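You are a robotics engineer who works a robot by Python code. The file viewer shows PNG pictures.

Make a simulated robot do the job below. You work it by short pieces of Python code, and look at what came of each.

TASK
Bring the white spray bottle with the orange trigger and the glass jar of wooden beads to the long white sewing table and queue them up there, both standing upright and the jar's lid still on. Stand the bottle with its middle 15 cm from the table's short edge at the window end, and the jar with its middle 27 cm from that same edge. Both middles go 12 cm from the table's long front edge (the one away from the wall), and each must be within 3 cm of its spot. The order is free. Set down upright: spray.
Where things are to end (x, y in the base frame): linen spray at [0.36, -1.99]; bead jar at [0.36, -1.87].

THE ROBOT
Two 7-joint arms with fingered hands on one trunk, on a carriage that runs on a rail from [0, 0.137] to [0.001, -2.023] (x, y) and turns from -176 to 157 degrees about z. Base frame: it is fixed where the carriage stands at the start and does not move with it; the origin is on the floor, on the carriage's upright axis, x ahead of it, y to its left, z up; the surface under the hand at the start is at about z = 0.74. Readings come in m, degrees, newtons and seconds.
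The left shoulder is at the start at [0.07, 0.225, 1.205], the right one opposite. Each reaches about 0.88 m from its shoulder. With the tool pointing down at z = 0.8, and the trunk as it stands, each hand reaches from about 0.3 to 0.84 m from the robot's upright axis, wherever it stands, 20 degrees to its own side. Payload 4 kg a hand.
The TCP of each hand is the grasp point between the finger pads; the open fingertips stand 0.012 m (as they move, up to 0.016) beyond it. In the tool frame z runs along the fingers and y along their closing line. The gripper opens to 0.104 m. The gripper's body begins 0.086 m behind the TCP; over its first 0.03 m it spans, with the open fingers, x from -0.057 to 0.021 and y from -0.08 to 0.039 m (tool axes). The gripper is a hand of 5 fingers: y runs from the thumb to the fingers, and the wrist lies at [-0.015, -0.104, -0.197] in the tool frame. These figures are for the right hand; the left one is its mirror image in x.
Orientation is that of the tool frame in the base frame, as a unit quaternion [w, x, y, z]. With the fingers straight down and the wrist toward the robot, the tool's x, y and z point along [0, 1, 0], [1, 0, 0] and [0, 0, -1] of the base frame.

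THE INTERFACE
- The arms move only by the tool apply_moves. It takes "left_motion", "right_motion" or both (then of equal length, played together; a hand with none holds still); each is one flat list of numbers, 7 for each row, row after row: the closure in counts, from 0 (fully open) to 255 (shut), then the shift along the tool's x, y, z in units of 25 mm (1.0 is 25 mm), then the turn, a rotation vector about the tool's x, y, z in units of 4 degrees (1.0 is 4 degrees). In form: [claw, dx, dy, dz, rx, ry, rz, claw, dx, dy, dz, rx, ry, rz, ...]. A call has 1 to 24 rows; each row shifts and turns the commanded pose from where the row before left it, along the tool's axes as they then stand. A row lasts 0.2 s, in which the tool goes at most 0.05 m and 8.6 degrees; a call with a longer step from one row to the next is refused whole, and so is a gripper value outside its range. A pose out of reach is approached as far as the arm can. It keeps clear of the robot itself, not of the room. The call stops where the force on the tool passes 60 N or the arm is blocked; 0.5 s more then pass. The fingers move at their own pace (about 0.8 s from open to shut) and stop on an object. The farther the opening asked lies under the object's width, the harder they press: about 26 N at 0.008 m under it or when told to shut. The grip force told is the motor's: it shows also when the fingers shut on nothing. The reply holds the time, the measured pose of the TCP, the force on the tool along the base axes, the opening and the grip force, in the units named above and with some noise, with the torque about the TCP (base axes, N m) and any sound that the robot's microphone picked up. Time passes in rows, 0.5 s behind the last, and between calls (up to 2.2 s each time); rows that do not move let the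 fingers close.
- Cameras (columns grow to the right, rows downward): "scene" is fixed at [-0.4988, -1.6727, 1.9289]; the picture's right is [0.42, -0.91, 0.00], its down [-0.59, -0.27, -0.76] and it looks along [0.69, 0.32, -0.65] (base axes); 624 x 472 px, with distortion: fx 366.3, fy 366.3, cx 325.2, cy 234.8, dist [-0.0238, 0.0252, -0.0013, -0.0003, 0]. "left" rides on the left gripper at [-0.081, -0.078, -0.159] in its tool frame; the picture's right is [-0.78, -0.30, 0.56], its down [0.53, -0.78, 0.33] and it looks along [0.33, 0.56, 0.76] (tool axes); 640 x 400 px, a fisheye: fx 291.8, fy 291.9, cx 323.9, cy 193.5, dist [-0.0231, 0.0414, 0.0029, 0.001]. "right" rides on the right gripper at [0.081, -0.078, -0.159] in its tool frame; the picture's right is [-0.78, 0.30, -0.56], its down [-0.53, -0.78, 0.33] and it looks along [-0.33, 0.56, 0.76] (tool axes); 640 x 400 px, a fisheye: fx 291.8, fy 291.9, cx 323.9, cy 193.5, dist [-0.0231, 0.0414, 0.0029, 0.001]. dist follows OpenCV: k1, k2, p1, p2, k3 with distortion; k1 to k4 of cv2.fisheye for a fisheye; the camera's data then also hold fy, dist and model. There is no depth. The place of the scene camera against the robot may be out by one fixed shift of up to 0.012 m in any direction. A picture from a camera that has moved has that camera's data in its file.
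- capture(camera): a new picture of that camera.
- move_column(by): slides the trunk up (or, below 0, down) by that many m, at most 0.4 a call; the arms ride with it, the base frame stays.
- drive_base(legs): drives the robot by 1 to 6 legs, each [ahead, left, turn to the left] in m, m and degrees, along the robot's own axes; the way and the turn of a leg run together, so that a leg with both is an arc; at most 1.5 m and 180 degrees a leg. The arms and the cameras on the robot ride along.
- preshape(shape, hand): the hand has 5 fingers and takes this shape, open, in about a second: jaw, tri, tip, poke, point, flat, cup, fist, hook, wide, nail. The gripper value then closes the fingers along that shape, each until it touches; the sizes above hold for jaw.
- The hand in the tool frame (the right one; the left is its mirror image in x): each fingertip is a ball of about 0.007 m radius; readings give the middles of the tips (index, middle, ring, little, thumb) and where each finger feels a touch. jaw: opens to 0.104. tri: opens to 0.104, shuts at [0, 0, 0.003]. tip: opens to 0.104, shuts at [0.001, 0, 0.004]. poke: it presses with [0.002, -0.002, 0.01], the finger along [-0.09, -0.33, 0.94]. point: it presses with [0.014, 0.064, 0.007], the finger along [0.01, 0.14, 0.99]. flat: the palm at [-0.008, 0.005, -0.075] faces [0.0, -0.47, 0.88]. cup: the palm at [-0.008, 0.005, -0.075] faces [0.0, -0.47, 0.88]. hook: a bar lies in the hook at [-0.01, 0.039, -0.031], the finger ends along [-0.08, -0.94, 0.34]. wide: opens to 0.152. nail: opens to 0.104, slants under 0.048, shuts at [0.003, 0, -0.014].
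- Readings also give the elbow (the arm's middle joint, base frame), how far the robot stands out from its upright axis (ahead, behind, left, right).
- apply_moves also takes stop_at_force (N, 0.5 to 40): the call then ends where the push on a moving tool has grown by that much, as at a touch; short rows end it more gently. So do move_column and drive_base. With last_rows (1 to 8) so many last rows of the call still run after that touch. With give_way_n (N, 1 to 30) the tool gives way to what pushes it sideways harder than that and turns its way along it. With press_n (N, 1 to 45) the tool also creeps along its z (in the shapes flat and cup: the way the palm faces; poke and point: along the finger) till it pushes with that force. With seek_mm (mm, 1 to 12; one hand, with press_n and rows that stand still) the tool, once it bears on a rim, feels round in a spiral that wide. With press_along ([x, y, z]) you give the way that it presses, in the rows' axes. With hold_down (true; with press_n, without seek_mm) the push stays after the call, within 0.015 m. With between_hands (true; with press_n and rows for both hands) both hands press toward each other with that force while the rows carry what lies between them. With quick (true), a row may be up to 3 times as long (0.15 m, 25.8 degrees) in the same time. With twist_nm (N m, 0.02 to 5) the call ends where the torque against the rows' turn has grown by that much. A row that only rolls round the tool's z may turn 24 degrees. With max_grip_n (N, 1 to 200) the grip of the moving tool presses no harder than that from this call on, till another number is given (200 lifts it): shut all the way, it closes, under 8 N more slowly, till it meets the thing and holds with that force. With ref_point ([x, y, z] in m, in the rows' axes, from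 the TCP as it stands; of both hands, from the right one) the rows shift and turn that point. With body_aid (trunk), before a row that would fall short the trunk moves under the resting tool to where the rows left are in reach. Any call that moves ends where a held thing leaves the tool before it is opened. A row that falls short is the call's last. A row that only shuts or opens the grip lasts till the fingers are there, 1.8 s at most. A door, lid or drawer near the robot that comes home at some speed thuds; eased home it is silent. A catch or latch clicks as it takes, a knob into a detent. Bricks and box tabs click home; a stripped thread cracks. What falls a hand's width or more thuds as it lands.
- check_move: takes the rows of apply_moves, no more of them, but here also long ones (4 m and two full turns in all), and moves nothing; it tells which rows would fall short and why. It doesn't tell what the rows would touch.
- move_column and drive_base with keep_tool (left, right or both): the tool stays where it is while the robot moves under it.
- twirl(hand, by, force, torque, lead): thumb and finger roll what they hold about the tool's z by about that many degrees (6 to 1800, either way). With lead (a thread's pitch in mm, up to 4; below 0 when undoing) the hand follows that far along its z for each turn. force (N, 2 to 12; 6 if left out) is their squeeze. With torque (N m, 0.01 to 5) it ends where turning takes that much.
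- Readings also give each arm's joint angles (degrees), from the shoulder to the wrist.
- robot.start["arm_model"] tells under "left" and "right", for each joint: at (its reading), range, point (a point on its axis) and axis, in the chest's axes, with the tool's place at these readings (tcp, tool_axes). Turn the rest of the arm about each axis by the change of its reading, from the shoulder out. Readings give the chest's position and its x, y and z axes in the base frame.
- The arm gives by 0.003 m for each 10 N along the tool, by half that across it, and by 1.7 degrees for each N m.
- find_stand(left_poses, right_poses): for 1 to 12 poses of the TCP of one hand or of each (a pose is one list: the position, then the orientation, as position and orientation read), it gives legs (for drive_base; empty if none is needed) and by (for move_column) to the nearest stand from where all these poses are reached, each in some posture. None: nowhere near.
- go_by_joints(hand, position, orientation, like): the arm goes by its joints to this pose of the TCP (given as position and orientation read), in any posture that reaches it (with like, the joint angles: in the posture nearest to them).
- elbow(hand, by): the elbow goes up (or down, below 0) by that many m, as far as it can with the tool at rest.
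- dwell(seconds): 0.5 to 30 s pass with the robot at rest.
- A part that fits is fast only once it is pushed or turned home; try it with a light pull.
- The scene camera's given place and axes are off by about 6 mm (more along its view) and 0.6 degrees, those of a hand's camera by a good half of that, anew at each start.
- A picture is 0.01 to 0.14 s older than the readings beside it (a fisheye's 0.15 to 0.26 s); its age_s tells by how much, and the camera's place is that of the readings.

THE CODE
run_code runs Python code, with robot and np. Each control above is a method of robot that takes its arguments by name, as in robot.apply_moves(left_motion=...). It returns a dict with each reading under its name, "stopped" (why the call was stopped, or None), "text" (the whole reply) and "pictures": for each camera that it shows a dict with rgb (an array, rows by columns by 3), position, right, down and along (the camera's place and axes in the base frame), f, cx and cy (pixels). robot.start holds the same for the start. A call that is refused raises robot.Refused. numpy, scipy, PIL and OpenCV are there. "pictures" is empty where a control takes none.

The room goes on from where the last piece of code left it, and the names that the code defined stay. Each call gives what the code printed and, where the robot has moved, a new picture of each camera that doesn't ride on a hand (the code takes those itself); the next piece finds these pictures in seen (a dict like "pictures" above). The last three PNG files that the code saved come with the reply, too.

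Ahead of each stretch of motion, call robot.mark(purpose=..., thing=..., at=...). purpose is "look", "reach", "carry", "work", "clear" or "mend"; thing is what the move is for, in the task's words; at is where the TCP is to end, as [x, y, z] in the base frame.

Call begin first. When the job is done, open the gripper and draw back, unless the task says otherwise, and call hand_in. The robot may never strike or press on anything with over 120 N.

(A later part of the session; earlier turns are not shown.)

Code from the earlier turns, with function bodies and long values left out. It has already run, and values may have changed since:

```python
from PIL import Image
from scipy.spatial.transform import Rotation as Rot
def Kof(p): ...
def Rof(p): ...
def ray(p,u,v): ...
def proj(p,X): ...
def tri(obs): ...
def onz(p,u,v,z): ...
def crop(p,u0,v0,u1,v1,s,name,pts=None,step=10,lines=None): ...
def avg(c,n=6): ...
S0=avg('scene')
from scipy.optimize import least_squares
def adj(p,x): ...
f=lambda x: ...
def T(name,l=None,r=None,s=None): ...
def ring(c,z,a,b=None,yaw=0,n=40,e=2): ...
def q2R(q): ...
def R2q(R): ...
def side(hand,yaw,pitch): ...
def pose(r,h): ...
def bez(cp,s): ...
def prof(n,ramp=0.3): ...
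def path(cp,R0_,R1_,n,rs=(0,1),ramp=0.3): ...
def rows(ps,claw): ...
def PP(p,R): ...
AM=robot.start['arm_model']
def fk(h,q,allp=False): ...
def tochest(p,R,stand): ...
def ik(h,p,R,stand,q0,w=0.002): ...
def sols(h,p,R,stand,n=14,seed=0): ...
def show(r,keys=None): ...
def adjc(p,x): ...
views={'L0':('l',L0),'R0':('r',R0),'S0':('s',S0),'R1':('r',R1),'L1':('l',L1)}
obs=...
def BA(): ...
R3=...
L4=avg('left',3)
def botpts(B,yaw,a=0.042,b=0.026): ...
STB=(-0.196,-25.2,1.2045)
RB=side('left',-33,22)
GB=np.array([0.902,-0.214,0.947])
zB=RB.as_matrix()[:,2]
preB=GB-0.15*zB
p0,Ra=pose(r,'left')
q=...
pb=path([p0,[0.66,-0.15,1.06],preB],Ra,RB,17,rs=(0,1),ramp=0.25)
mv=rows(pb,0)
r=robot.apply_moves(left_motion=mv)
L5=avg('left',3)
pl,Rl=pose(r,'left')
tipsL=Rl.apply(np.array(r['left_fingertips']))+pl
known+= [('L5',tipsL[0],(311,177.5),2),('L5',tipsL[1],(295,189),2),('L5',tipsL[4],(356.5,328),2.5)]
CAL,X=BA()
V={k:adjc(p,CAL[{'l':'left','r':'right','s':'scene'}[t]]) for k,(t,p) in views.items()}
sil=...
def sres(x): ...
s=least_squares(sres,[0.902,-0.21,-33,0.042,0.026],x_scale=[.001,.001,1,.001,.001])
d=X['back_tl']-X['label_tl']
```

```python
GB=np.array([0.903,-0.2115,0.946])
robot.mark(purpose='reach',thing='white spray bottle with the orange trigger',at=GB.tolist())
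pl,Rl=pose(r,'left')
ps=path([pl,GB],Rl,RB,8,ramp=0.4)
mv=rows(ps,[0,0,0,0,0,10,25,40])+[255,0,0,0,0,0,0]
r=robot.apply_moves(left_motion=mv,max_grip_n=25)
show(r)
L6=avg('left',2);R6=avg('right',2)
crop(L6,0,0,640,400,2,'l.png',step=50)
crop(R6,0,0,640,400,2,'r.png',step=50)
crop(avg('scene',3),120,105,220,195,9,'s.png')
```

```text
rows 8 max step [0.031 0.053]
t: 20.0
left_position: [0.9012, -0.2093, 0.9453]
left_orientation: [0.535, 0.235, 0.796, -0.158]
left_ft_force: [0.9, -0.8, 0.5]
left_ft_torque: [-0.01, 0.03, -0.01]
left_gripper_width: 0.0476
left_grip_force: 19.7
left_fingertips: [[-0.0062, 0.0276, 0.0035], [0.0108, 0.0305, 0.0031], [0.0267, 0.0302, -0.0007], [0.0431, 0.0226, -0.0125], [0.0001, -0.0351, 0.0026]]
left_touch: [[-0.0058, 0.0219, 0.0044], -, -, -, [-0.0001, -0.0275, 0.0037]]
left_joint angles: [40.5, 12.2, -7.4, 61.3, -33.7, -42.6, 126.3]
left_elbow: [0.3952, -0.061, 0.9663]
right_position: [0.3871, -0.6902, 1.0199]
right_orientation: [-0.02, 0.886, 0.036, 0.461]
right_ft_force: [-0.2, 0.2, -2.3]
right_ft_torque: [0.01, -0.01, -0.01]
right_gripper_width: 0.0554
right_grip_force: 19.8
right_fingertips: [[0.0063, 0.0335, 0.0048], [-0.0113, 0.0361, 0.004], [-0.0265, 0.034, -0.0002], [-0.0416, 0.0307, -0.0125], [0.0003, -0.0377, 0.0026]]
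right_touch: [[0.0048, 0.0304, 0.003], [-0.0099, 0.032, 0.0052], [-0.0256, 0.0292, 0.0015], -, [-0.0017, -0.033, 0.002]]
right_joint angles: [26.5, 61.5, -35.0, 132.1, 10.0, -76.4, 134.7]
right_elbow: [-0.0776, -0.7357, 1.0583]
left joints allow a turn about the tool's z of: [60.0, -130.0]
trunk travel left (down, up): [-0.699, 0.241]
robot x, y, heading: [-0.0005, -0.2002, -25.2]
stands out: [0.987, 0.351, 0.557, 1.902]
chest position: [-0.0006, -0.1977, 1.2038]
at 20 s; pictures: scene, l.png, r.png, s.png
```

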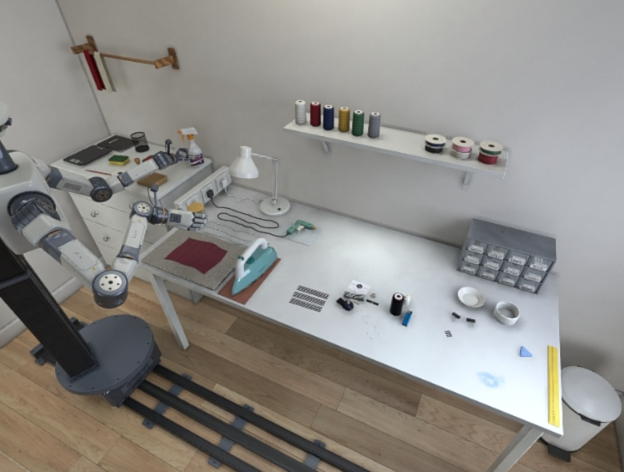

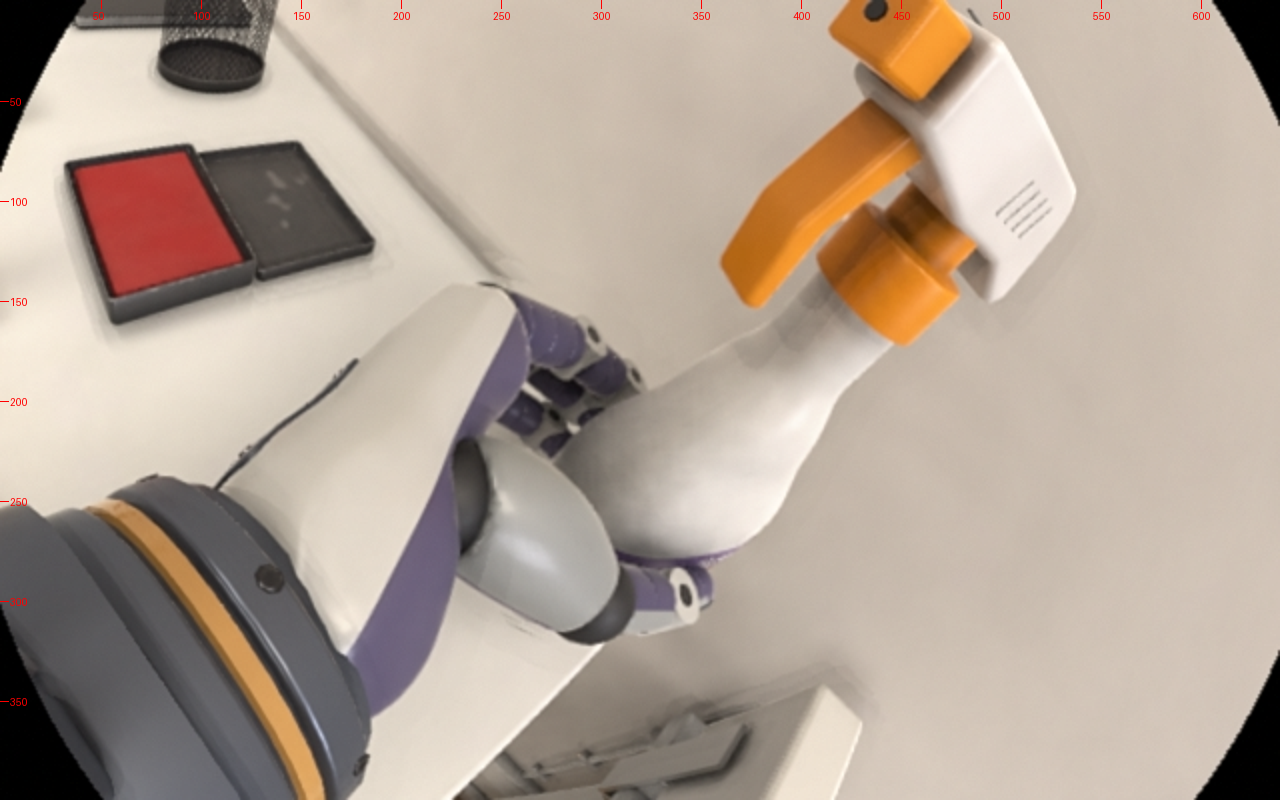

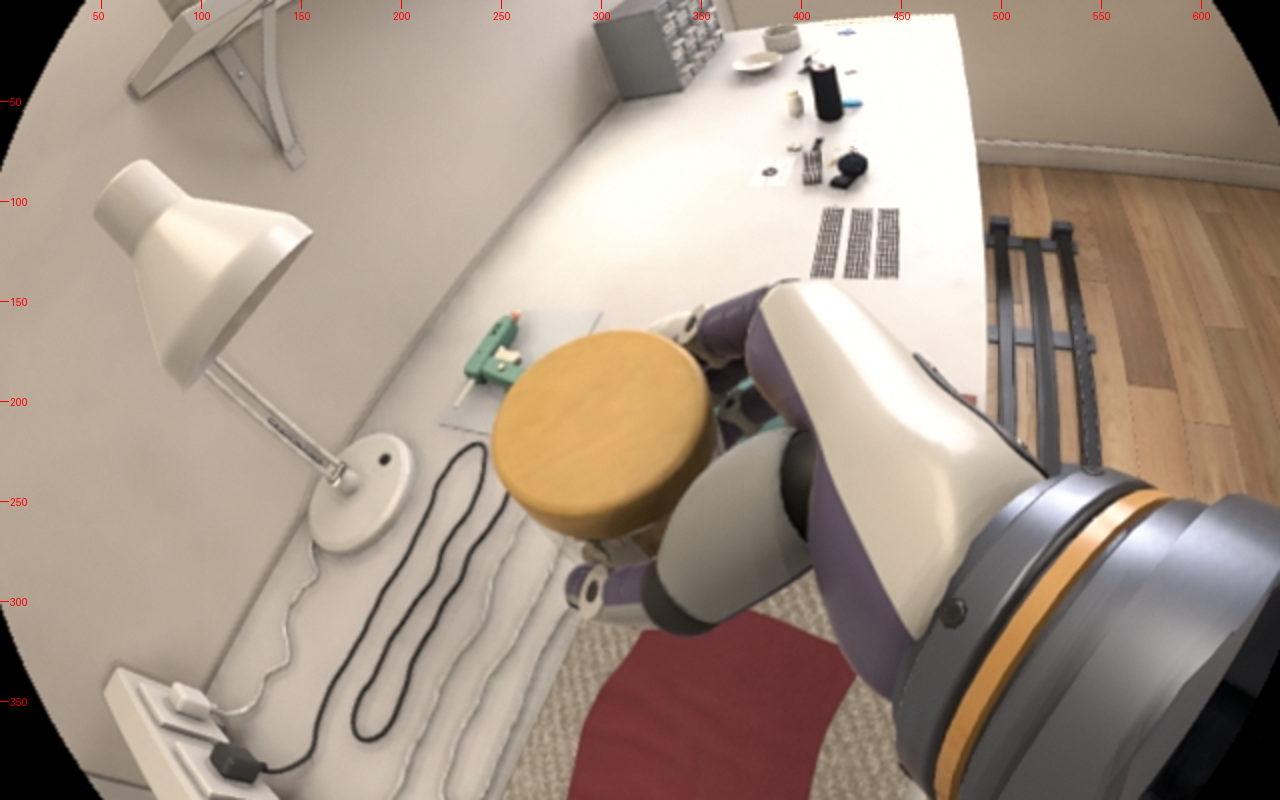

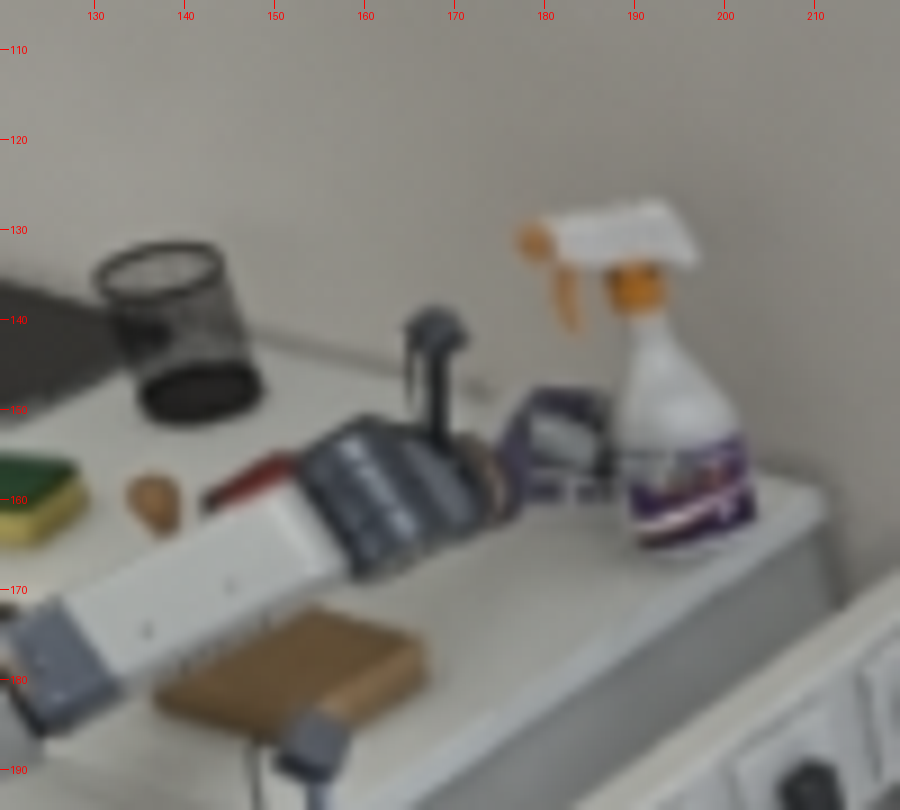

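```python
r=robot.apply_moves(left_motion=[255,0,0,0,0,0,0],max_grip_n=25)
print('\n'.join(l for l in r['text'].split('\n') if l.startswith(('left','t:'))))
```

```text
t: 20.8
left_position: [0.9023, -0.2097, 0.9458]
left_orientation: [0.534, 0.235, 0.796, -0.159]
left_ft_force: [-0.4, 0.1, 0.4]
left_mean force: [-0.07, -0.67, 0.23]
left_ft_torque: [0.06, -0.01, -0.04]
left_gripper_width: 0.0405
left_grip_force: 25.5
left_shape: jaw
left_fingertips: [[-0.0053, 0.0277, 0.004], [0.0107, 0.0288, 0.0039], [0.0281, 0.0278, -0.0004], [0.0424, 0.0239, -0.0118], [0.0008, -0.0304, 0.003]]
left_touch: [[-0.0053, 0.0244, 0.0043], [0.0108, 0.0242, 0.0047], [0.027, 0.0227, 0.0007], -, [0.0001, -0.0263, 0.003]]
left_joint angles: [40.5, 12.2, -7.4, 61.3, -33.8, -42.6, 126.4]
left_elbow: [0.3952, -0.061, 0.9663]
left joints allow a turn about the tool's z of: [60.0, -130.0]
at 21 s; pictures: scene
```

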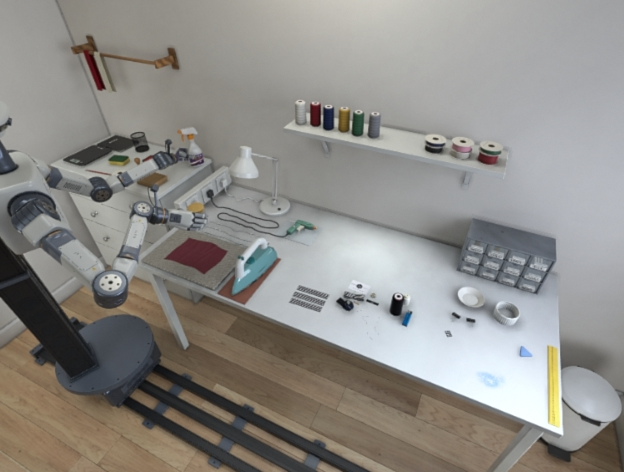

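```python
pB_grasp,RB_grasp=pose(r,'left');L7=avg('left',2)
Sc=adjc(S0,CAL['scene']);R6c=adjc(R6,CAL['right']);R3c=adjc(R3,CAL['right'])
print('lamp top',tri([(R6c,60,93),(Sc,245.5,148)]),'shade rim',tri([(R6c,124,152),(Sc,244,172)]))
print('iron handle',tri([(R3c,572,70),(Sc,261,239)]))
print('shelf corner',tri([(R6c,64,45),(Sc,284.5,128)]),'spool top',tri([(R6c,411,33),(Sc,398.5,296)]))
def best(h,p,R,stand,q0):
    bb=None
    for j2 in (5,15,25,40):
        q_=np.array(q0,float);q_[1]=j2
        pc,Rc=tochest(p,R,stand);rg=np.array(AM[h]['range'])
        f=lambda q:np.r_[fk(h,q)[0]-pc,0.3*(fk(h,q)[1]*Rc.inv()).as_rotvec(),0.01*np.radians(q[1]-j2)]
        s=least_squares(f,q_,bounds=(rg[:,0],rg[:,1]),max_nfev=40)
        if np.linalg.norm(s.fun[:6])<0.002:
            m=np.minimum(s.x-rg[:,0],rg[:,1]-s.x).min()
            if bb is None or m>bb[0]:
                H=Rot.from_euler('z',stand[1],degrees=True);bb=(round(m),s.x.round().tolist(),(H.apply(fk(h,s.x,True)[2][3])+[0,stand[0],stand[2]]).round(2).tolist())
    return bb
for stand in [(-1.45,-50,1.205),(-1.40,-55,1.205),(-1.45,-62,1.205),(-1.38,-68,1.205)]:
    print(stand)
    for ph in (-70,-85,-100): print('  L',ph,best('left',[0.36,-1.99,0.806],side('left',ph,22),stand,[20,10,-30,75,-40,-40,130]))
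    for ps_ in (-20,-5): print('  R',ps_,best('right',[0.36,-1.87,0.788],side('right',ps_,35),stand,[20,10,-50,85,-30,-70,130]))
```

```text
lamp top (array([ 0.7126, -0.7248,  1.1817]), [0.0049, 0.0049]) shade rim (array([ 0.6774, -0.7252,  1.0724]), [0.0008, 0.0008])
iron handle (array([ 0.4943, -0.9028,  0.8725]), [0.0035, 0.0035])
shelf corner (array([ 0.8732, -0.8323,  1.2389]), [0.014, 0.014]) spool top (array([ 0.4749, -1.542 ,  0.8305]), [0.003, 0.003])
(-1.45, -50, 1.205)
  L -70 (0, [35.0, -8.0, -68.0, 59.0, -44.0, -77.0, 172.0], [0.3, -1.55, 0.93])
  L -85 (0, [40.0, 4.0, -79.0, 69.0, -35.0, -67.0, 172.0], [0.36, -1.53, 0.95])
  L -100 (22, [25.0, 5.0, -53.0, 74.0, -43.0, -39.0, 150.0], [0.33, -1.47, 0.9])
  R -20 (28, [12.0, 5.0, -52.0, 92.0, -46.0, -71.0, 139.0], [-0.08, -1.72, 0.88])
  R -5 (38, [15.0, 15.0, -54.0, 97.0, -34.0, -59.0, 134.0], [-0.12, -1.77, 0.89])
(-1.4, -55, 1.205)
  L -70 (0, [36.0, -13.0, -56.0, 47.0, -52.0, -71.0, 172.0], [0.27, -1.54, 0.95])
  L -85 (0, [41.0, 1.0, -73.0, 61.0, -37.0, -64.0, 172.0], [0.34, -1.52, 0.95])
  L -100 (15, [32.0, 5.0, -56.0, 67.0, -43.0, -41.0, 157.0], [0.34, -1.48, 0.92])
  R -20 (28, [19.0, 5.0, -54.0, 86.0, -39.0, -66.0, 139.0], [-0.08, -1.7, 0.89])
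  R -5 (38, [24.0, 15.0, -59.0, 90.0, -27.0, -54.0, 134.0], [-0.12, -1.74, 0.9])
(-1.45, -62, 1.205)
  L -70 (2, [30.0, 5.0, -60.0, 72.0, -45.0, -83.0, 170.0], [0.32, -1.56, 0.91])
  L -85 (18, [17.0, 5.0, -41.0, 81.0, -54.0, -57.0, 154.0], [0.3, -1.5, 0.88])
  L -100 (28, [10.0, 5.0, -29.0, 85.0, -45.0, -35.0, 135.0], [0.29, -1.47, 0.87])
  R -20 (18, [33.0, 3.0, -81.0, 83.0, -29.0, -77.0, 154.0], [-0.08, -1.78, 0.92])
  R -5 (28, [19.0, 5.0, -60.0, 88.0, -33.0, -53.0, 129.0], [-0.12, -1.73, 0.89])
(-1.38, -68, 1.205)
  L -70 (0, [35.0, 1.0, -54.0, 59.0, -45.0, -78.0, 172.0], [0.3, -1.55, 0.93])
  L -85 (13, [25.0, 5.0, -41.0, 70.0, -52.0, -59.0, 159.0], [0.31, -1.5, 0.9])
  L -100 (28, [18.0, 5.0, -27.0, 75.0, -47.0, -35.0, 141.0], [0.3, -1.47, 0.89])
  R -20 (12, [46.0, 0.0, -90.0, 73.0, -18.0, -68.0, 160.0], [-0.07, -1.75, 0.97])
  R -5 (28, [35.0, 5.0, -72.0, 77.0, -22.0, -48.0, 137.0], [-0.12, -1.72, 0.93])
at 21 s; pictures: none, as the robot has not moved
```

```python
CB=np.array([0.496,-0.36,1.05]);RCB=side('left',-62,22)
ps=path([GB,GB+[0,0,0.14],[0.76,-0.21,1.06],CB],RB,RCB,20,rs=(0.15,1),ramp=0.35)
mv=rows(ps,255)
c=robot.check_move(left_motion=mv)['text'];print(c)
if 'short' not in c:
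    robot.mark(purpose='carry',thing='white spray bottle with the orange trigger',at=CB.tolist())
    r=robot.apply_moves(left_motion=mv);show(r)
    L8=avg('left',2)
    crop(L8,0,0,640,400,2,'l.png',step=50)
    Image.fromarray(((L7['rgb'].astype(float)+L8['rgb'])/2).astype(np.uint8)[0:330,260:560]).resize((900,990)).save('d.png')
```

```text
rows 20 max step [0.039 2.624]
every row is in reach
left fingertips at the last pose, as now bent (base frame): [[0.522, -0.352, 1.054], [0.52, -0.346, 1.039], [0.515, -0.337, 1.024], [0.504, -0.325, 1.016], [0.469, -0.377, 1.05]]
t: 25.9
left_position: [0.495, -0.3595, 1.0495]
left_orientation: [0.479, 0.426, 0.711, -0.288]
left_ft_force: [0.3, -0.5, -4.4]
left_ft_torque: [0.03, -0.02, 0.07]
left_gripper_width: 0.0394
left_grip_force: 25.2
left_fingertips: [[-0.0058, 0.028, 0.004], [0.0107, 0.0281, 0.0033], [0.0281, 0.0278, -0.0004], [0.0429, 0.024, -0.0128], [0.0008, -0.0304, 0.003]]
left_touch: [[-0.0061, 0.0236, 0.0047], [0.0114, 0.0239, 0.0046], [0.0269, 0.0236, 0.0011], -, [0.0004, -0.0267, 0.0032]]
left_joint angles: [15.9, 12.4, -39.0, 136.4, -27.8, -85.1, 113.0]
left_elbow: [0.2821, -0.014, 0.8889]
right_position: [0.3874, -0.6905, 1.0196]
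right_orientation: [-0.019, 0.886, 0.035, 0.461]
right_ft_force: [0.5, 0.5, -2.8]
right_ft_torque: [-0.02, -0.01, 0.02]
right_gripper_width: 0.0554
right_grip_force: 20.1
right_fingertips: [[0.0063, 0.0335, 0.0048], [-0.0113, 0.0361, 0.004], [-0.0265, 0.034, -0.0002], [-0.0416, 0.0307, -0.0125], [0.0003, -0.0377, 0.0026]]
right_touch: [[0.0051, 0.0298, 0.003], [-0.0092, 0.0317, 0.0045], [-0.0265, 0.029, 0.0016], -, [-0.0011, -0.0335, 0.0022]]
right_joint angles: [26.5, 61.5, -35.0, 132.1, 10.1, -76.4, 134.7]
right_elbow: [-0.0776, -0.7357, 1.0583]
left joints allow a turn about the tool's z of: [360.0, -30.0]
trunk travel left (down, up): [-0.699, 0.241]
robot x, y, heading: [-0.0005, -0.2002, -25.2]
stands out: [0.987, 0.351, 0.557, 1.902]
chest position: [-0.0002, -0.1981, 1.2034]
at 26 s; pictures: scene, l.png, d.png
```

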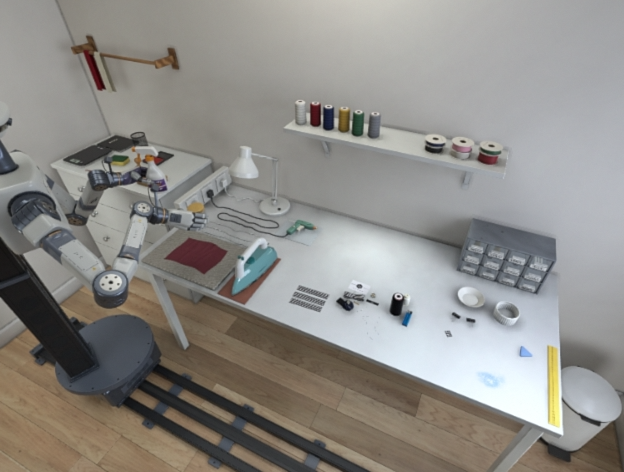

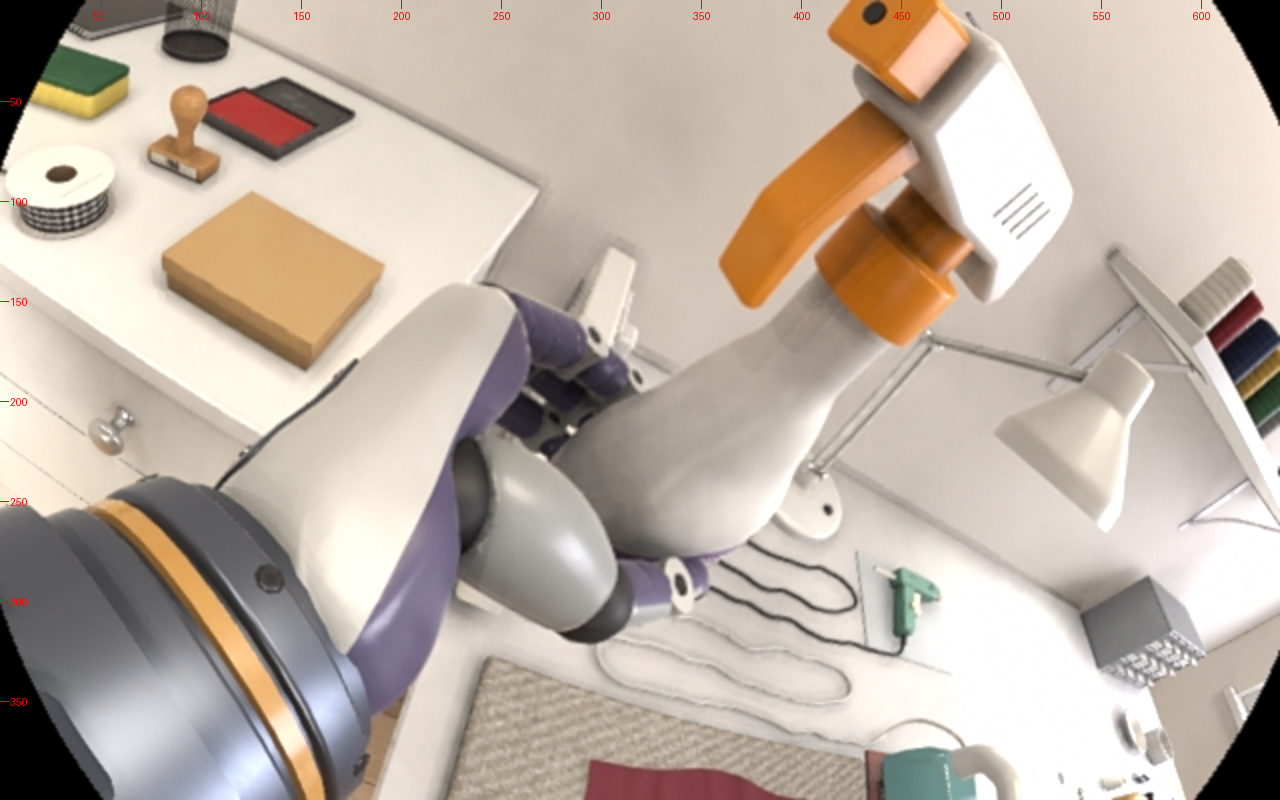

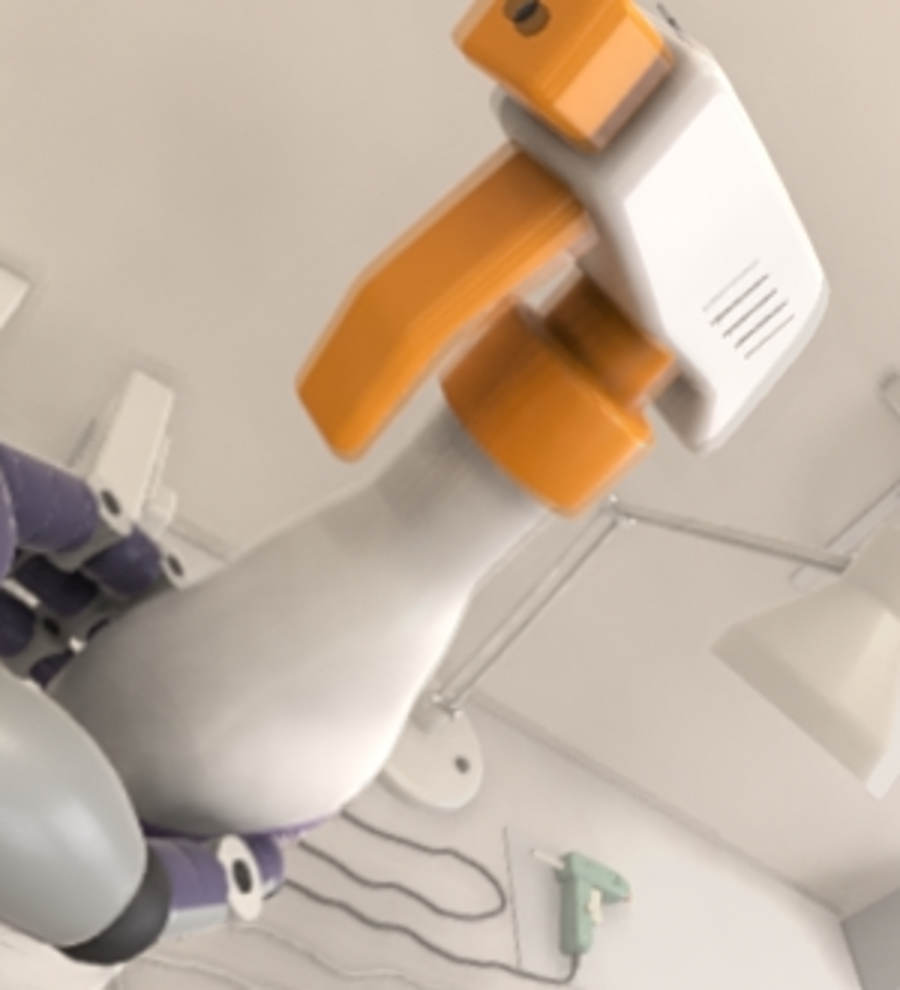

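```python
for stand in [(-1.52,-48,1.325),(-1.55,-55,1.325),(-1.58,-42,1.325),(-1.60,-55,1.325)]:
    print(stand)
    for ph in (-100,-115): print('  L',ph,best('left',[0.36,-1.99,0.806],side('left',ph,22),stand,[20,10,-30,75,-40,-40,130]))
    for ps_ in (-15,0): print('  R',ps_,best('right',[0.36,-1.87,0.788],side('right',ps_,35),stand,[20,10,-50,85,-30,-70,130]))
```

```text
(-1.52, -48, 1.325)
  L -100 None
  L -115 (35, [25.0, 12.0, -63.0, 59.0, 96.0, 19.0, 18.0], [0.35, -1.5, 1.02])
  R -15 (8, [13.0, 5.0, -67.0, 73.0, -52.0, -67.0, 164.0], [-0.07, -1.79, 1.0])
  R 0 (26, [2.0, 5.0, -47.0, 78.0, -59.0, -40.0, 146.0], [-0.12, -1.75, 0.99])
(-1.55, -55, 1.325)
  L -100 (0, [3.0, 7.0, -34.0, 73.0, -79.0, -25.0, 172.0], [0.27, -1.49, 0.99])
  L -115 (44, [14.0, 21.0, -52.0, 71.0, 99.0, 19.0, 10.0], [0.36, -1.49, 1.01])
  R -15 (0, [24.0, 0.0, -89.0, 68.0, -40.0, -75.0, 172.0], [-0.05, -1.84, 1.02])
  R 0 (18, [11.0, 5.0, -67.0, 74.0, -54.0, -48.0, 154.0], [-0.11, -1.8, 0.99])
(-1.58, -42, 1.325)
  L -100 (0, [6.0, 2.0, -41.0, 68.0, -83.0, -19.0, 172.0], [0.24, -1.49, 0.99])
  L -115 (39, [24.0, 16.0, -71.0, 66.0, 99.0, 20.0, 17.0], [0.36, -1.5, 1.03])
  R -15 (5, [10.0, 5.0, -70.0, 76.0, -53.0, -76.0, 167.0], [-0.06, -1.85, 0.99])
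  R 0 (21, [-4.0, 5.0, -48.0, 82.0, -65.0, -48.0, 151.0], [-0.11, -1.8, 0.98])
(-1.6, -55, 1.325)
  L -100 (0, [-5.0, 10.0, -31.0, 81.0, -81.0, -23.0, 172.0], [0.26, -1.49, 0.99])
  L -115 (42, [0.0, 19.0, -35.0, 79.0, 86.0, 10.0, 11.0], [0.32, -1.48, 1.0])
  R -15 (0, [20.0, -3.0, -90.0, 67.0, -44.0, -78.0, 172.0], [-0.04, -1.86, 1.01])
  R 0 (12, [14.0, 4.0, -79.0, 75.0, -52.0, -58.0, 160.0], [-0.1, -1.86, 1.0])
at 26 s; pictures: none, as the robot has not moved
```

```python
def ikel(h,p,R,stand,q0,zel):
    pc,Rc=tochest(p,R,stand);rg=np.array(AM[h]['range'])
    def f(q):
        P_,Rt,pts=fk(h,q,True);return np.r_[P_-pc,0.3*(Rt*Rc.inv()).as_rotvec(),0.05*(pts[3][2]+stand[2]-zel)]
    s=least_squares(f,q0,bounds=(rg[:,0],rg[:,1]));return s.x,np.linalg.norm(s.fun[:6]),fk(h,s.x,True)[2][3]
q0=np.array(r['left_joint angles']);STB=(-0.198,-25.2,1.2034)
for z in (0.95,1.0,1.03):
    q1,e,el=ikel('left',CB,RCB,STB,q0,z);print(z,q1.round(),round(e,4),el.round(2))
ST2=(-1.46,-52,1.2034)
def restand(p,R,s0,s1):
    pc,Rc=tochest(p,R,s0);H=Rot.from_euler('z',s1[1],degrees=True);return H.apply(pc)+[0,s1[0],s1[2]],H*Rc
p2,R2_=restand(CB,RCB,STB,ST2);print(p2,restand(*pose(r,'right'),STB,ST2)[0])
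TB=np.array([0.358,-1.99,0.806]);RTB=side('left',-112,22)
q=q1
for p,R in path([p2,TB+[0,0.02,0.17],TB],R2_,RTB,8):
    q,e,el,wr=ik('left',p,R,ST2,q);print(p.round(2),q.round(),round(e,4),el.round(2),wr.round(2))
```

```text
0.95 [ 33.  27. -55. 136. -20. -94. 134.] 0.0 [ 0.25  0.37 -0.25]
1.0 [ 45.  33. -67. 136. -15. -98. 146.] 0.0 [ 0.28  0.39 -0.2 ]
1.03 [  52.   35.  -74.  136.  -12. -100.  152.] 0.0 [ 0.3   0.4  -0.17]
[ 0.3696804  -1.82823416  1.05      ] [ 0.12373056 -2.07426847  1.0196    ]
[ 0.37 -1.83  1.05] [  52.   35.  -74.  136.  -12. -100.  152.] 0.0 [ 0.5  -1.45  1.03] [ 0.26 -1.64  1.11]
[ 0.37 -1.84  1.04] [ 52.  35. -74. 134. -12. -97. 153.] 0.0 [ 0.5  -1.45  1.03] [ 0.26 -1.65  1.1 ]
[ 0.37 -1.87  1.03] [ 52.  33. -76. 128. -12. -91. 153.] 0.0 [ 0.5  -1.46  1.03] [ 0.27 -1.67  1.09]
[ 0.36 -1.91  0.99] [ 52.  31. -78. 119. -13. -80. 155.] 0.0 [ 0.49 -1.47  1.02] [ 0.28 -1.71  1.05]
[ 0.36 -1.94  0.95] [ 51.  28. -80. 109. -16. -70. 157.] 0.0 [ 0.48 -1.48  1.01] [ 0.29 -1.74  1.01]
[ 0.36 -1.97  0.9 ] [ 49.  26. -82.  99. -20. -59. 161.] 0.0 [ 0.47 -1.49  1.  ] [ 0.31 -1.76  0.96]
[ 0.36 -1.98  0.85] [ 47.  23. -83.  89. -26. -48. 166.] 0.0 [ 0.46 -1.49  0.99] [ 0.32 -1.77  0.91]
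[ 0.36 -1.99  0.82] [ 45.  21. -84.  82. -32. -42. 171.] 0.0 [ 0.45 -1.49  0.98] [ 0.33 -1.78  0.88]
[ 0.36 -1.99  0.81] [ 44.  21. -83.  79. -34. -39. 172.] 0.0 [ 0.44 -1.49  0.97] [ 0.33 -1.78  0.87]
at 26 s; pictures: none, as the robot has not moved
```

```python
robot.mark(purpose='carry',thing='white spray bottle with the orange trigger and glass jar of wooden beads',at=p2.round(3).tolist())
r=robot.elbow(hand='left',by=0.125)
print(r['stopped'],r['left_elbow'],r['left_joint angles'],r['left_position'])
if r['left_elbow'][2]>0.995:
    th=-26.8;hm=np.radians(-25.2+th/2);k=np.sinc(np.radians(th/2)/np.pi);D=-1.265/k
    leg=[float(D*np.sin(hm)),float(D*np.cos(hm)),th];print(leg)
    r=robot.drive_base(legs=[leg]);show(r)
    L9=avg('left',3);R9=avg('right',3)
    spots=np.vstack([ring((0.36,-1.99),0.74,0.03),ring((0.36,-1.87),0.74,0.03),[[0.24,y,0.74] for y in np.arange(-2.14,-1.3,0.02)],[[x,-2.14,0.74] for x in np.arange(0.24,0.99,0.02)]])
    crop(adjc(L9,CAL['left']),0,0,640,400,2,'l.png',spots,step=50)
    crop(adjc(R9,CAL['right']),0,0,640,400,2,'r.png',spots,step=50)
```

```text
None [0.4295, 0.0386, 1.0077] [46.4, 33.6, -68.8, 136.4, -14.3, -98.7, 147.5] [0.4949, -0.3593, 1.0494]
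[0.7964484294845247, -0.9976937155037554, -26.8]
t: 34.5
left_position: [0.3591, -1.8372, 1.0502]
left_orientation: [0.393, 0.588, 0.584, -0.398]
left_ft_force: [-0.1, -0.3, -4.8]
left_ft_torque: [0.03, 0.0, -0.03]
left_gripper_width: 0.0395
left_grip_force: 24.9
left_fingertips: [[-0.0058, 0.028, 0.004], [0.0107, 0.0281, 0.0033], [0.0281, 0.0278, -0.0004], [0.0429, 0.024, -0.0128], [0.0008, -0.0304, 0.003]]
left_touch: [[-0.0057, 0.0242, 0.0045], [0.0106, 0.0242, 0.0041], [0.027, 0.0225, 0.0005], -, [0.0003, -0.0272, 0.0029]]
left_joint angles: [46.3, 33.7, -68.6, 136.5, -14.2, -98.7, 147.3]
left_elbow: [0.4915, -1.455, 1.0064]
right_position: [0.1063, -2.0766, 1.0205]
right_orientation: [0.095, 0.867, -0.185, 0.452]
right_ft_force: [0.1, -0.8, -2.4]
right_ft_torque: [-0.01, 0.0, -0.05]
right_gripper_width: 0.0554
right_grip_force: 20.3
right_fingertips: [[0.0063, 0.0335, 0.0048], [-0.0113, 0.0361, 0.004], [-0.0273, 0.0334, 0.0003], [-0.0416, 0.0307, -0.0125], [0.0003, -0.0377, 0.0026]]
right_touch: [[0.0051, 0.0299, 0.0034], [-0.0097, 0.0316, 0.005], [-0.0262, 0.0293, 0.0024], -, [0.0004, -0.0326, 0.0023]]
right_joint angles: [26.6, 61.5, -35.0, 132.1, 10.1, -76.5, 134.7]
right_elbow: [-0.3196, -1.8971, 1.058]
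trunk travel left (down, up): [-0.699, 0.241]
robot x, y, heading: [0.0015, -1.4662, -53.7]
stands out: [0.706, 1.54, 1.176, 0.596]
chest position: [0.0007, -1.4606, 1.2029]
at 35 s; pictures: scene, l.png, r.png
```

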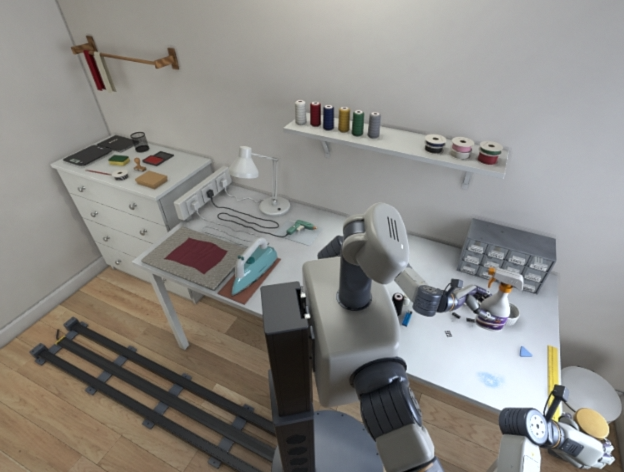

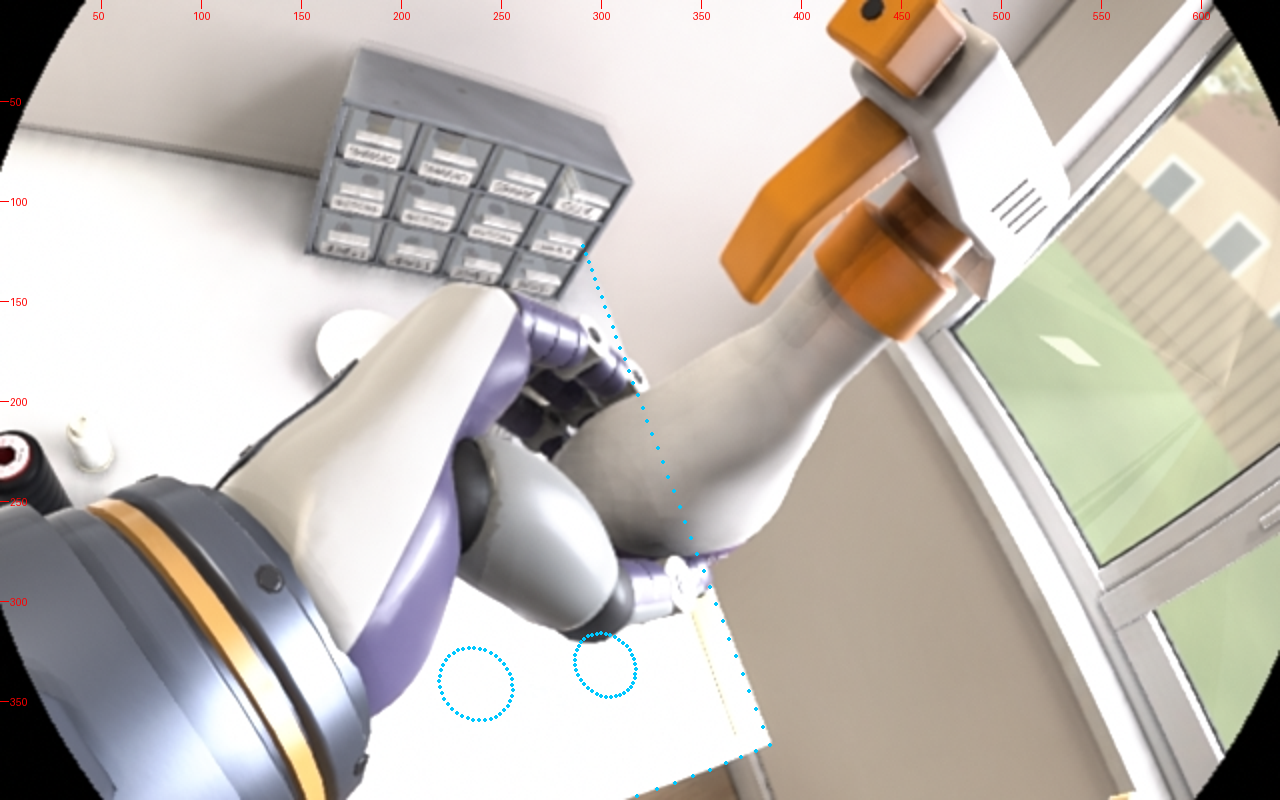

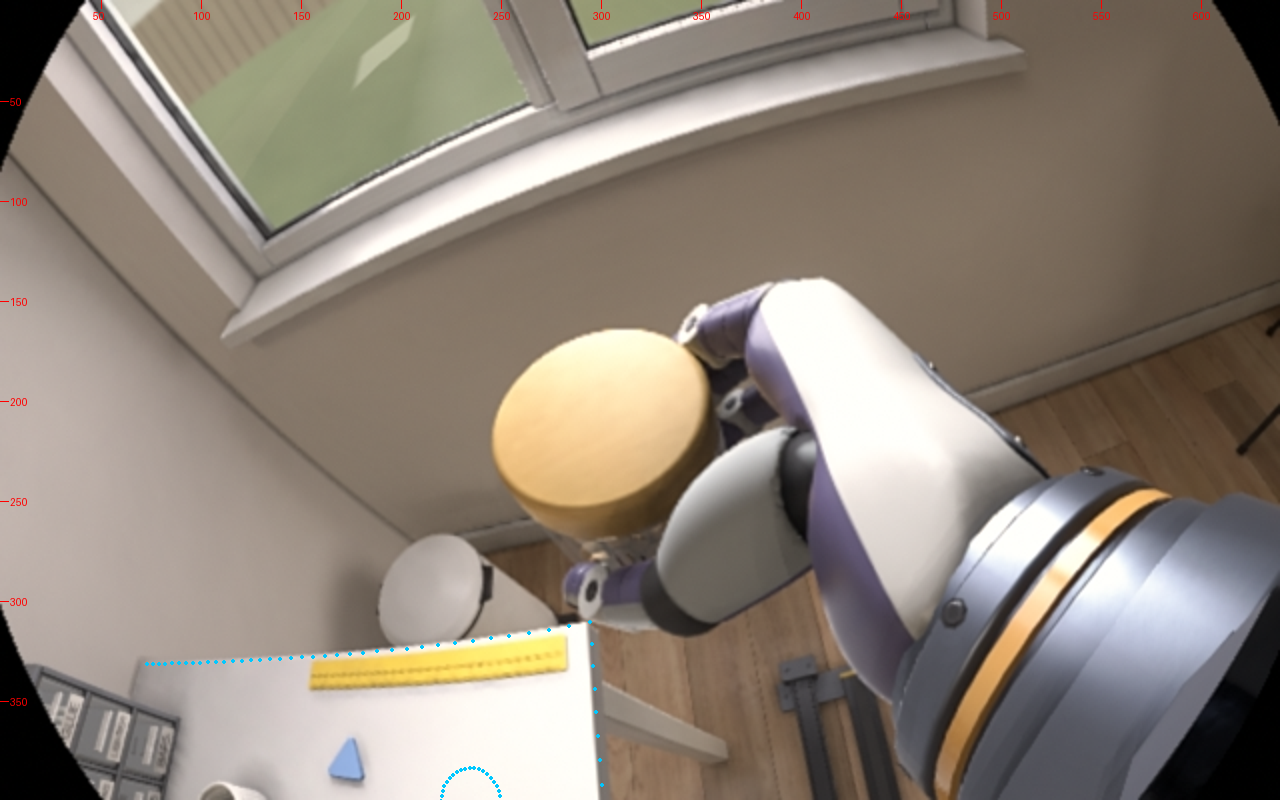

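```python
L9c=adjc(L9,CAL['left']);R9c=adjc(R9,CAL['right'])
crop(L9,350,340,420,400,10,'l.png');crop(R9,250,290,330,350,10,'r.png')
print('corner',tri([(L9c,385,371.5),(R9c,293.5,311)]),tri([(L9c,385,371.5),(R9c,293.5,311),(Sc,562.3,434.3)]))
print('on z',onz(L9c,385,371.5,0.74),onz(R9c,293.5,311,0.74),onz(L9c,315,398.5,0.74),onz(R9c,299,398,0.74),onz(R9c,70,328,0.74))
print('tripod foot',onz(R9c,620,225,0))
ST2=(-1.4606,-53.7,1.2029)
pl,Rl=pose(r,'left')
TB=np.array([0.359,-1.991,0.806]);RTB=side('left',-114,22);preT=TB+[0,0,0.014]
pt=path([pl,[0.359,-1.98,1.03],[0.359,-1.991,0.92],preT],Rl,RTB,14,rs=(0,0.8),ramp=0.4)
mv=rows(pt,255)
print(robot.check_move(left_motion=mv+rows([(preT,RTB),(TB-[0,0,0.01],RTB)],255))['text'])
```

```text
corner (array([ 0.2406, -2.1382,  0.7442]), [0.0, 0.0]) (array([ 0.2393, -2.1476,  0.729 ]), [0.0036, 0.0082, 0.0083])
on z [ 0.2402 -2.1421  0.74  ] [ 0.2423 -2.1399  0.74  ] [ 0.2402 -1.9736  0.74  ] [ 0.2429 -1.9905  0.74  ] [ 1.0075 -2.152   0.74  ]
tripod foot [-1.0606 -2.3327  0.    ]
rows 14 max step [0.037 3.486]
rows 1 max step [0.024 0.   ]
every row is in reach
left fingertips at the last pose, as now bent (base frame): [[0.383, -2.008, 0.8], [0.386, -2.001, 0.784], [0.39, -1.993, 0.77], [0.393, -1.976, 0.76], [0.33, -1.981, 0.794]]
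at 35 s; pictures: scene, l.png, r.png
```

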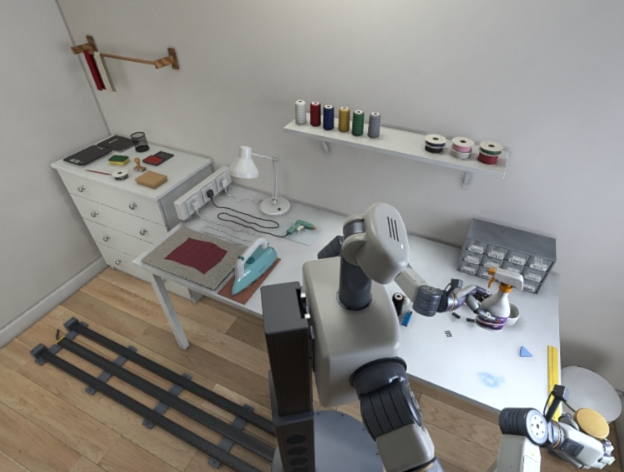

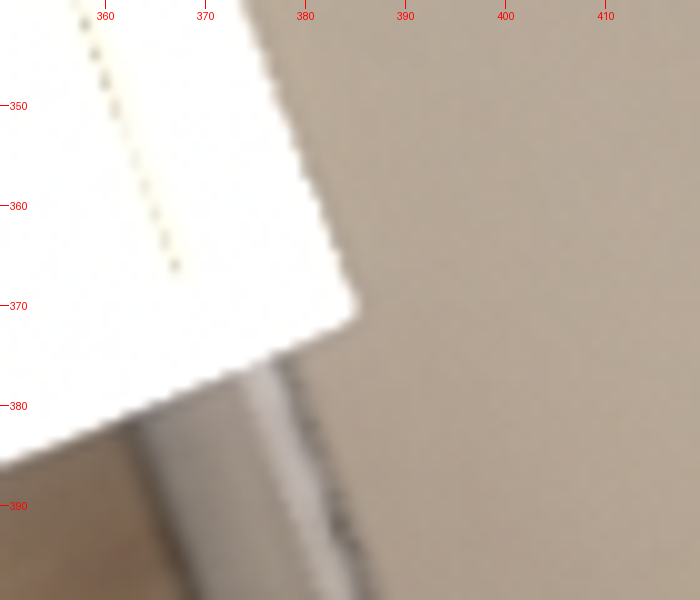

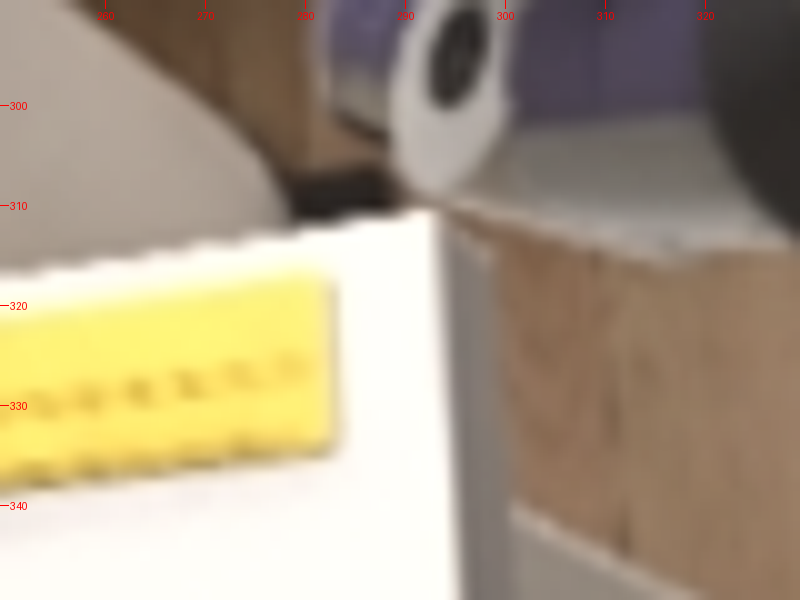

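```python
TB=np.array([0.361,-1.991,0.806]);preT=TB+[0,0,0.014]
pt=path([pl,[0.361,-1.98,1.03],[0.361,-1.991,0.92],preT],Rl,RTB,14,rs=(0,0.8),ramp=0.4)
robot.mark(purpose='carry',thing='white spray bottle with the orange trigger',at=TB.tolist())
r=robot.apply_moves(left_motion=rows(pt,255))
def brief(r,h): print(r['stopped']);print('\n'.join(l for l in r['text'].split('\n') if l.startswith((h,'t:')) or 'sound' in l or 'short' in l))
brief(r,'left')
if r['stopped'] is None and np.linalg.norm(np.array(r['left_position'])-preT)<0.005:
    ps=[(preT-[0,0,0.0025*i],RTB) for i in range(11)]
    r=robot.apply_moves(left_motion=rows(ps,255),stop_at_force=3.5);print(r['text'].split('\n')[0]);brief(r,'left')
L10=avg('left',2);R10=avg('right',2);S10=avg('scene',3)
crop(adjc(L10,CAL['left']),0,0,640,400,2,'l.png',None,step=50)
crop(S10,420,270,580,440,6,'s.png')
```

```text
rows 14 max step [0.037 3.486]
None
t: 37.8
left_position: [0.3633, -1.9915, 0.8189]
left_orientation: [0.305, 0.696, 0.454, -0.465]
left_ft_force: [0.4, -0.1, -4.4]
left_ft_torque: [0.04, 0.0, 0.01]
left_gripper_width: 0.0393
left_grip_force: 24.9
left_shape: jaw
left_fingertips: [[-0.0052, 0.028, 0.0042], [0.0107, 0.0281, 0.0033], [0.0281, 0.0278, -0.0004], [0.0429, 0.024, -0.0128], [0.0012, -0.0309, 0.003]]
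left_touch: [[-0.0054, 0.0238, 0.004], [0.0111, 0.024, 0.0044], [0.0272, 0.0225, 0.0003], -, [0.0008, -0.0265, 0.0031]]
left_joint angles: [30.9, 19.9, -60.1, 82.5, -28.8, -31.0, 147.4]
left_elbow: [0.4058, -1.4658, 0.9293]
left joints allow a turn about the tool's z of: [20.0, -150.0]
rows 10 max step [0.003 0.   ]
t: 39.9
stopped in row 8 (left hand): the force on the tool changed by as much as was asked; the commanded pose now lies on the row's line, as far along as the tool got
t: 39.9
left_position: [0.3618, -1.9899, 0.8064]
left_orientation: [0.305, 0.695, 0.454, -0.466]
left_ft_force: [1.2, -0.8, -4.3]
left_ft_torque: [-0.08, -0.02, 0.0]
left_gripper_width: 0.0393
left_grip_force: 25.2
left_shape: jaw
left_fingertips: [[-0.0052, 0.028, 0.0042], [0.0097, 0.0273, 0.0031], [0.0281, 0.0278, -0.0004], [0.0429, 0.024, -0.0128], [0.0002, -0.0311, 0.0028]]
left_touch: [[-0.0049, 0.0241, 0.004], [0.0103, 0.0243, 0.0044], [0.0274, 0.0237, -0.0001], -, [-0.0001, -0.0274, 0.0034]]
left_joint angles: [28.9, 18.6, -58.2, 80.4, -31.7, -28.9, 148.0]
left_elbow: [0.397, -1.4649, 0.9232]
left joints allow a turn about the tool's z of: [10.0, -160.0]
at 40 s; pictures: scene, l.png, s.png
```

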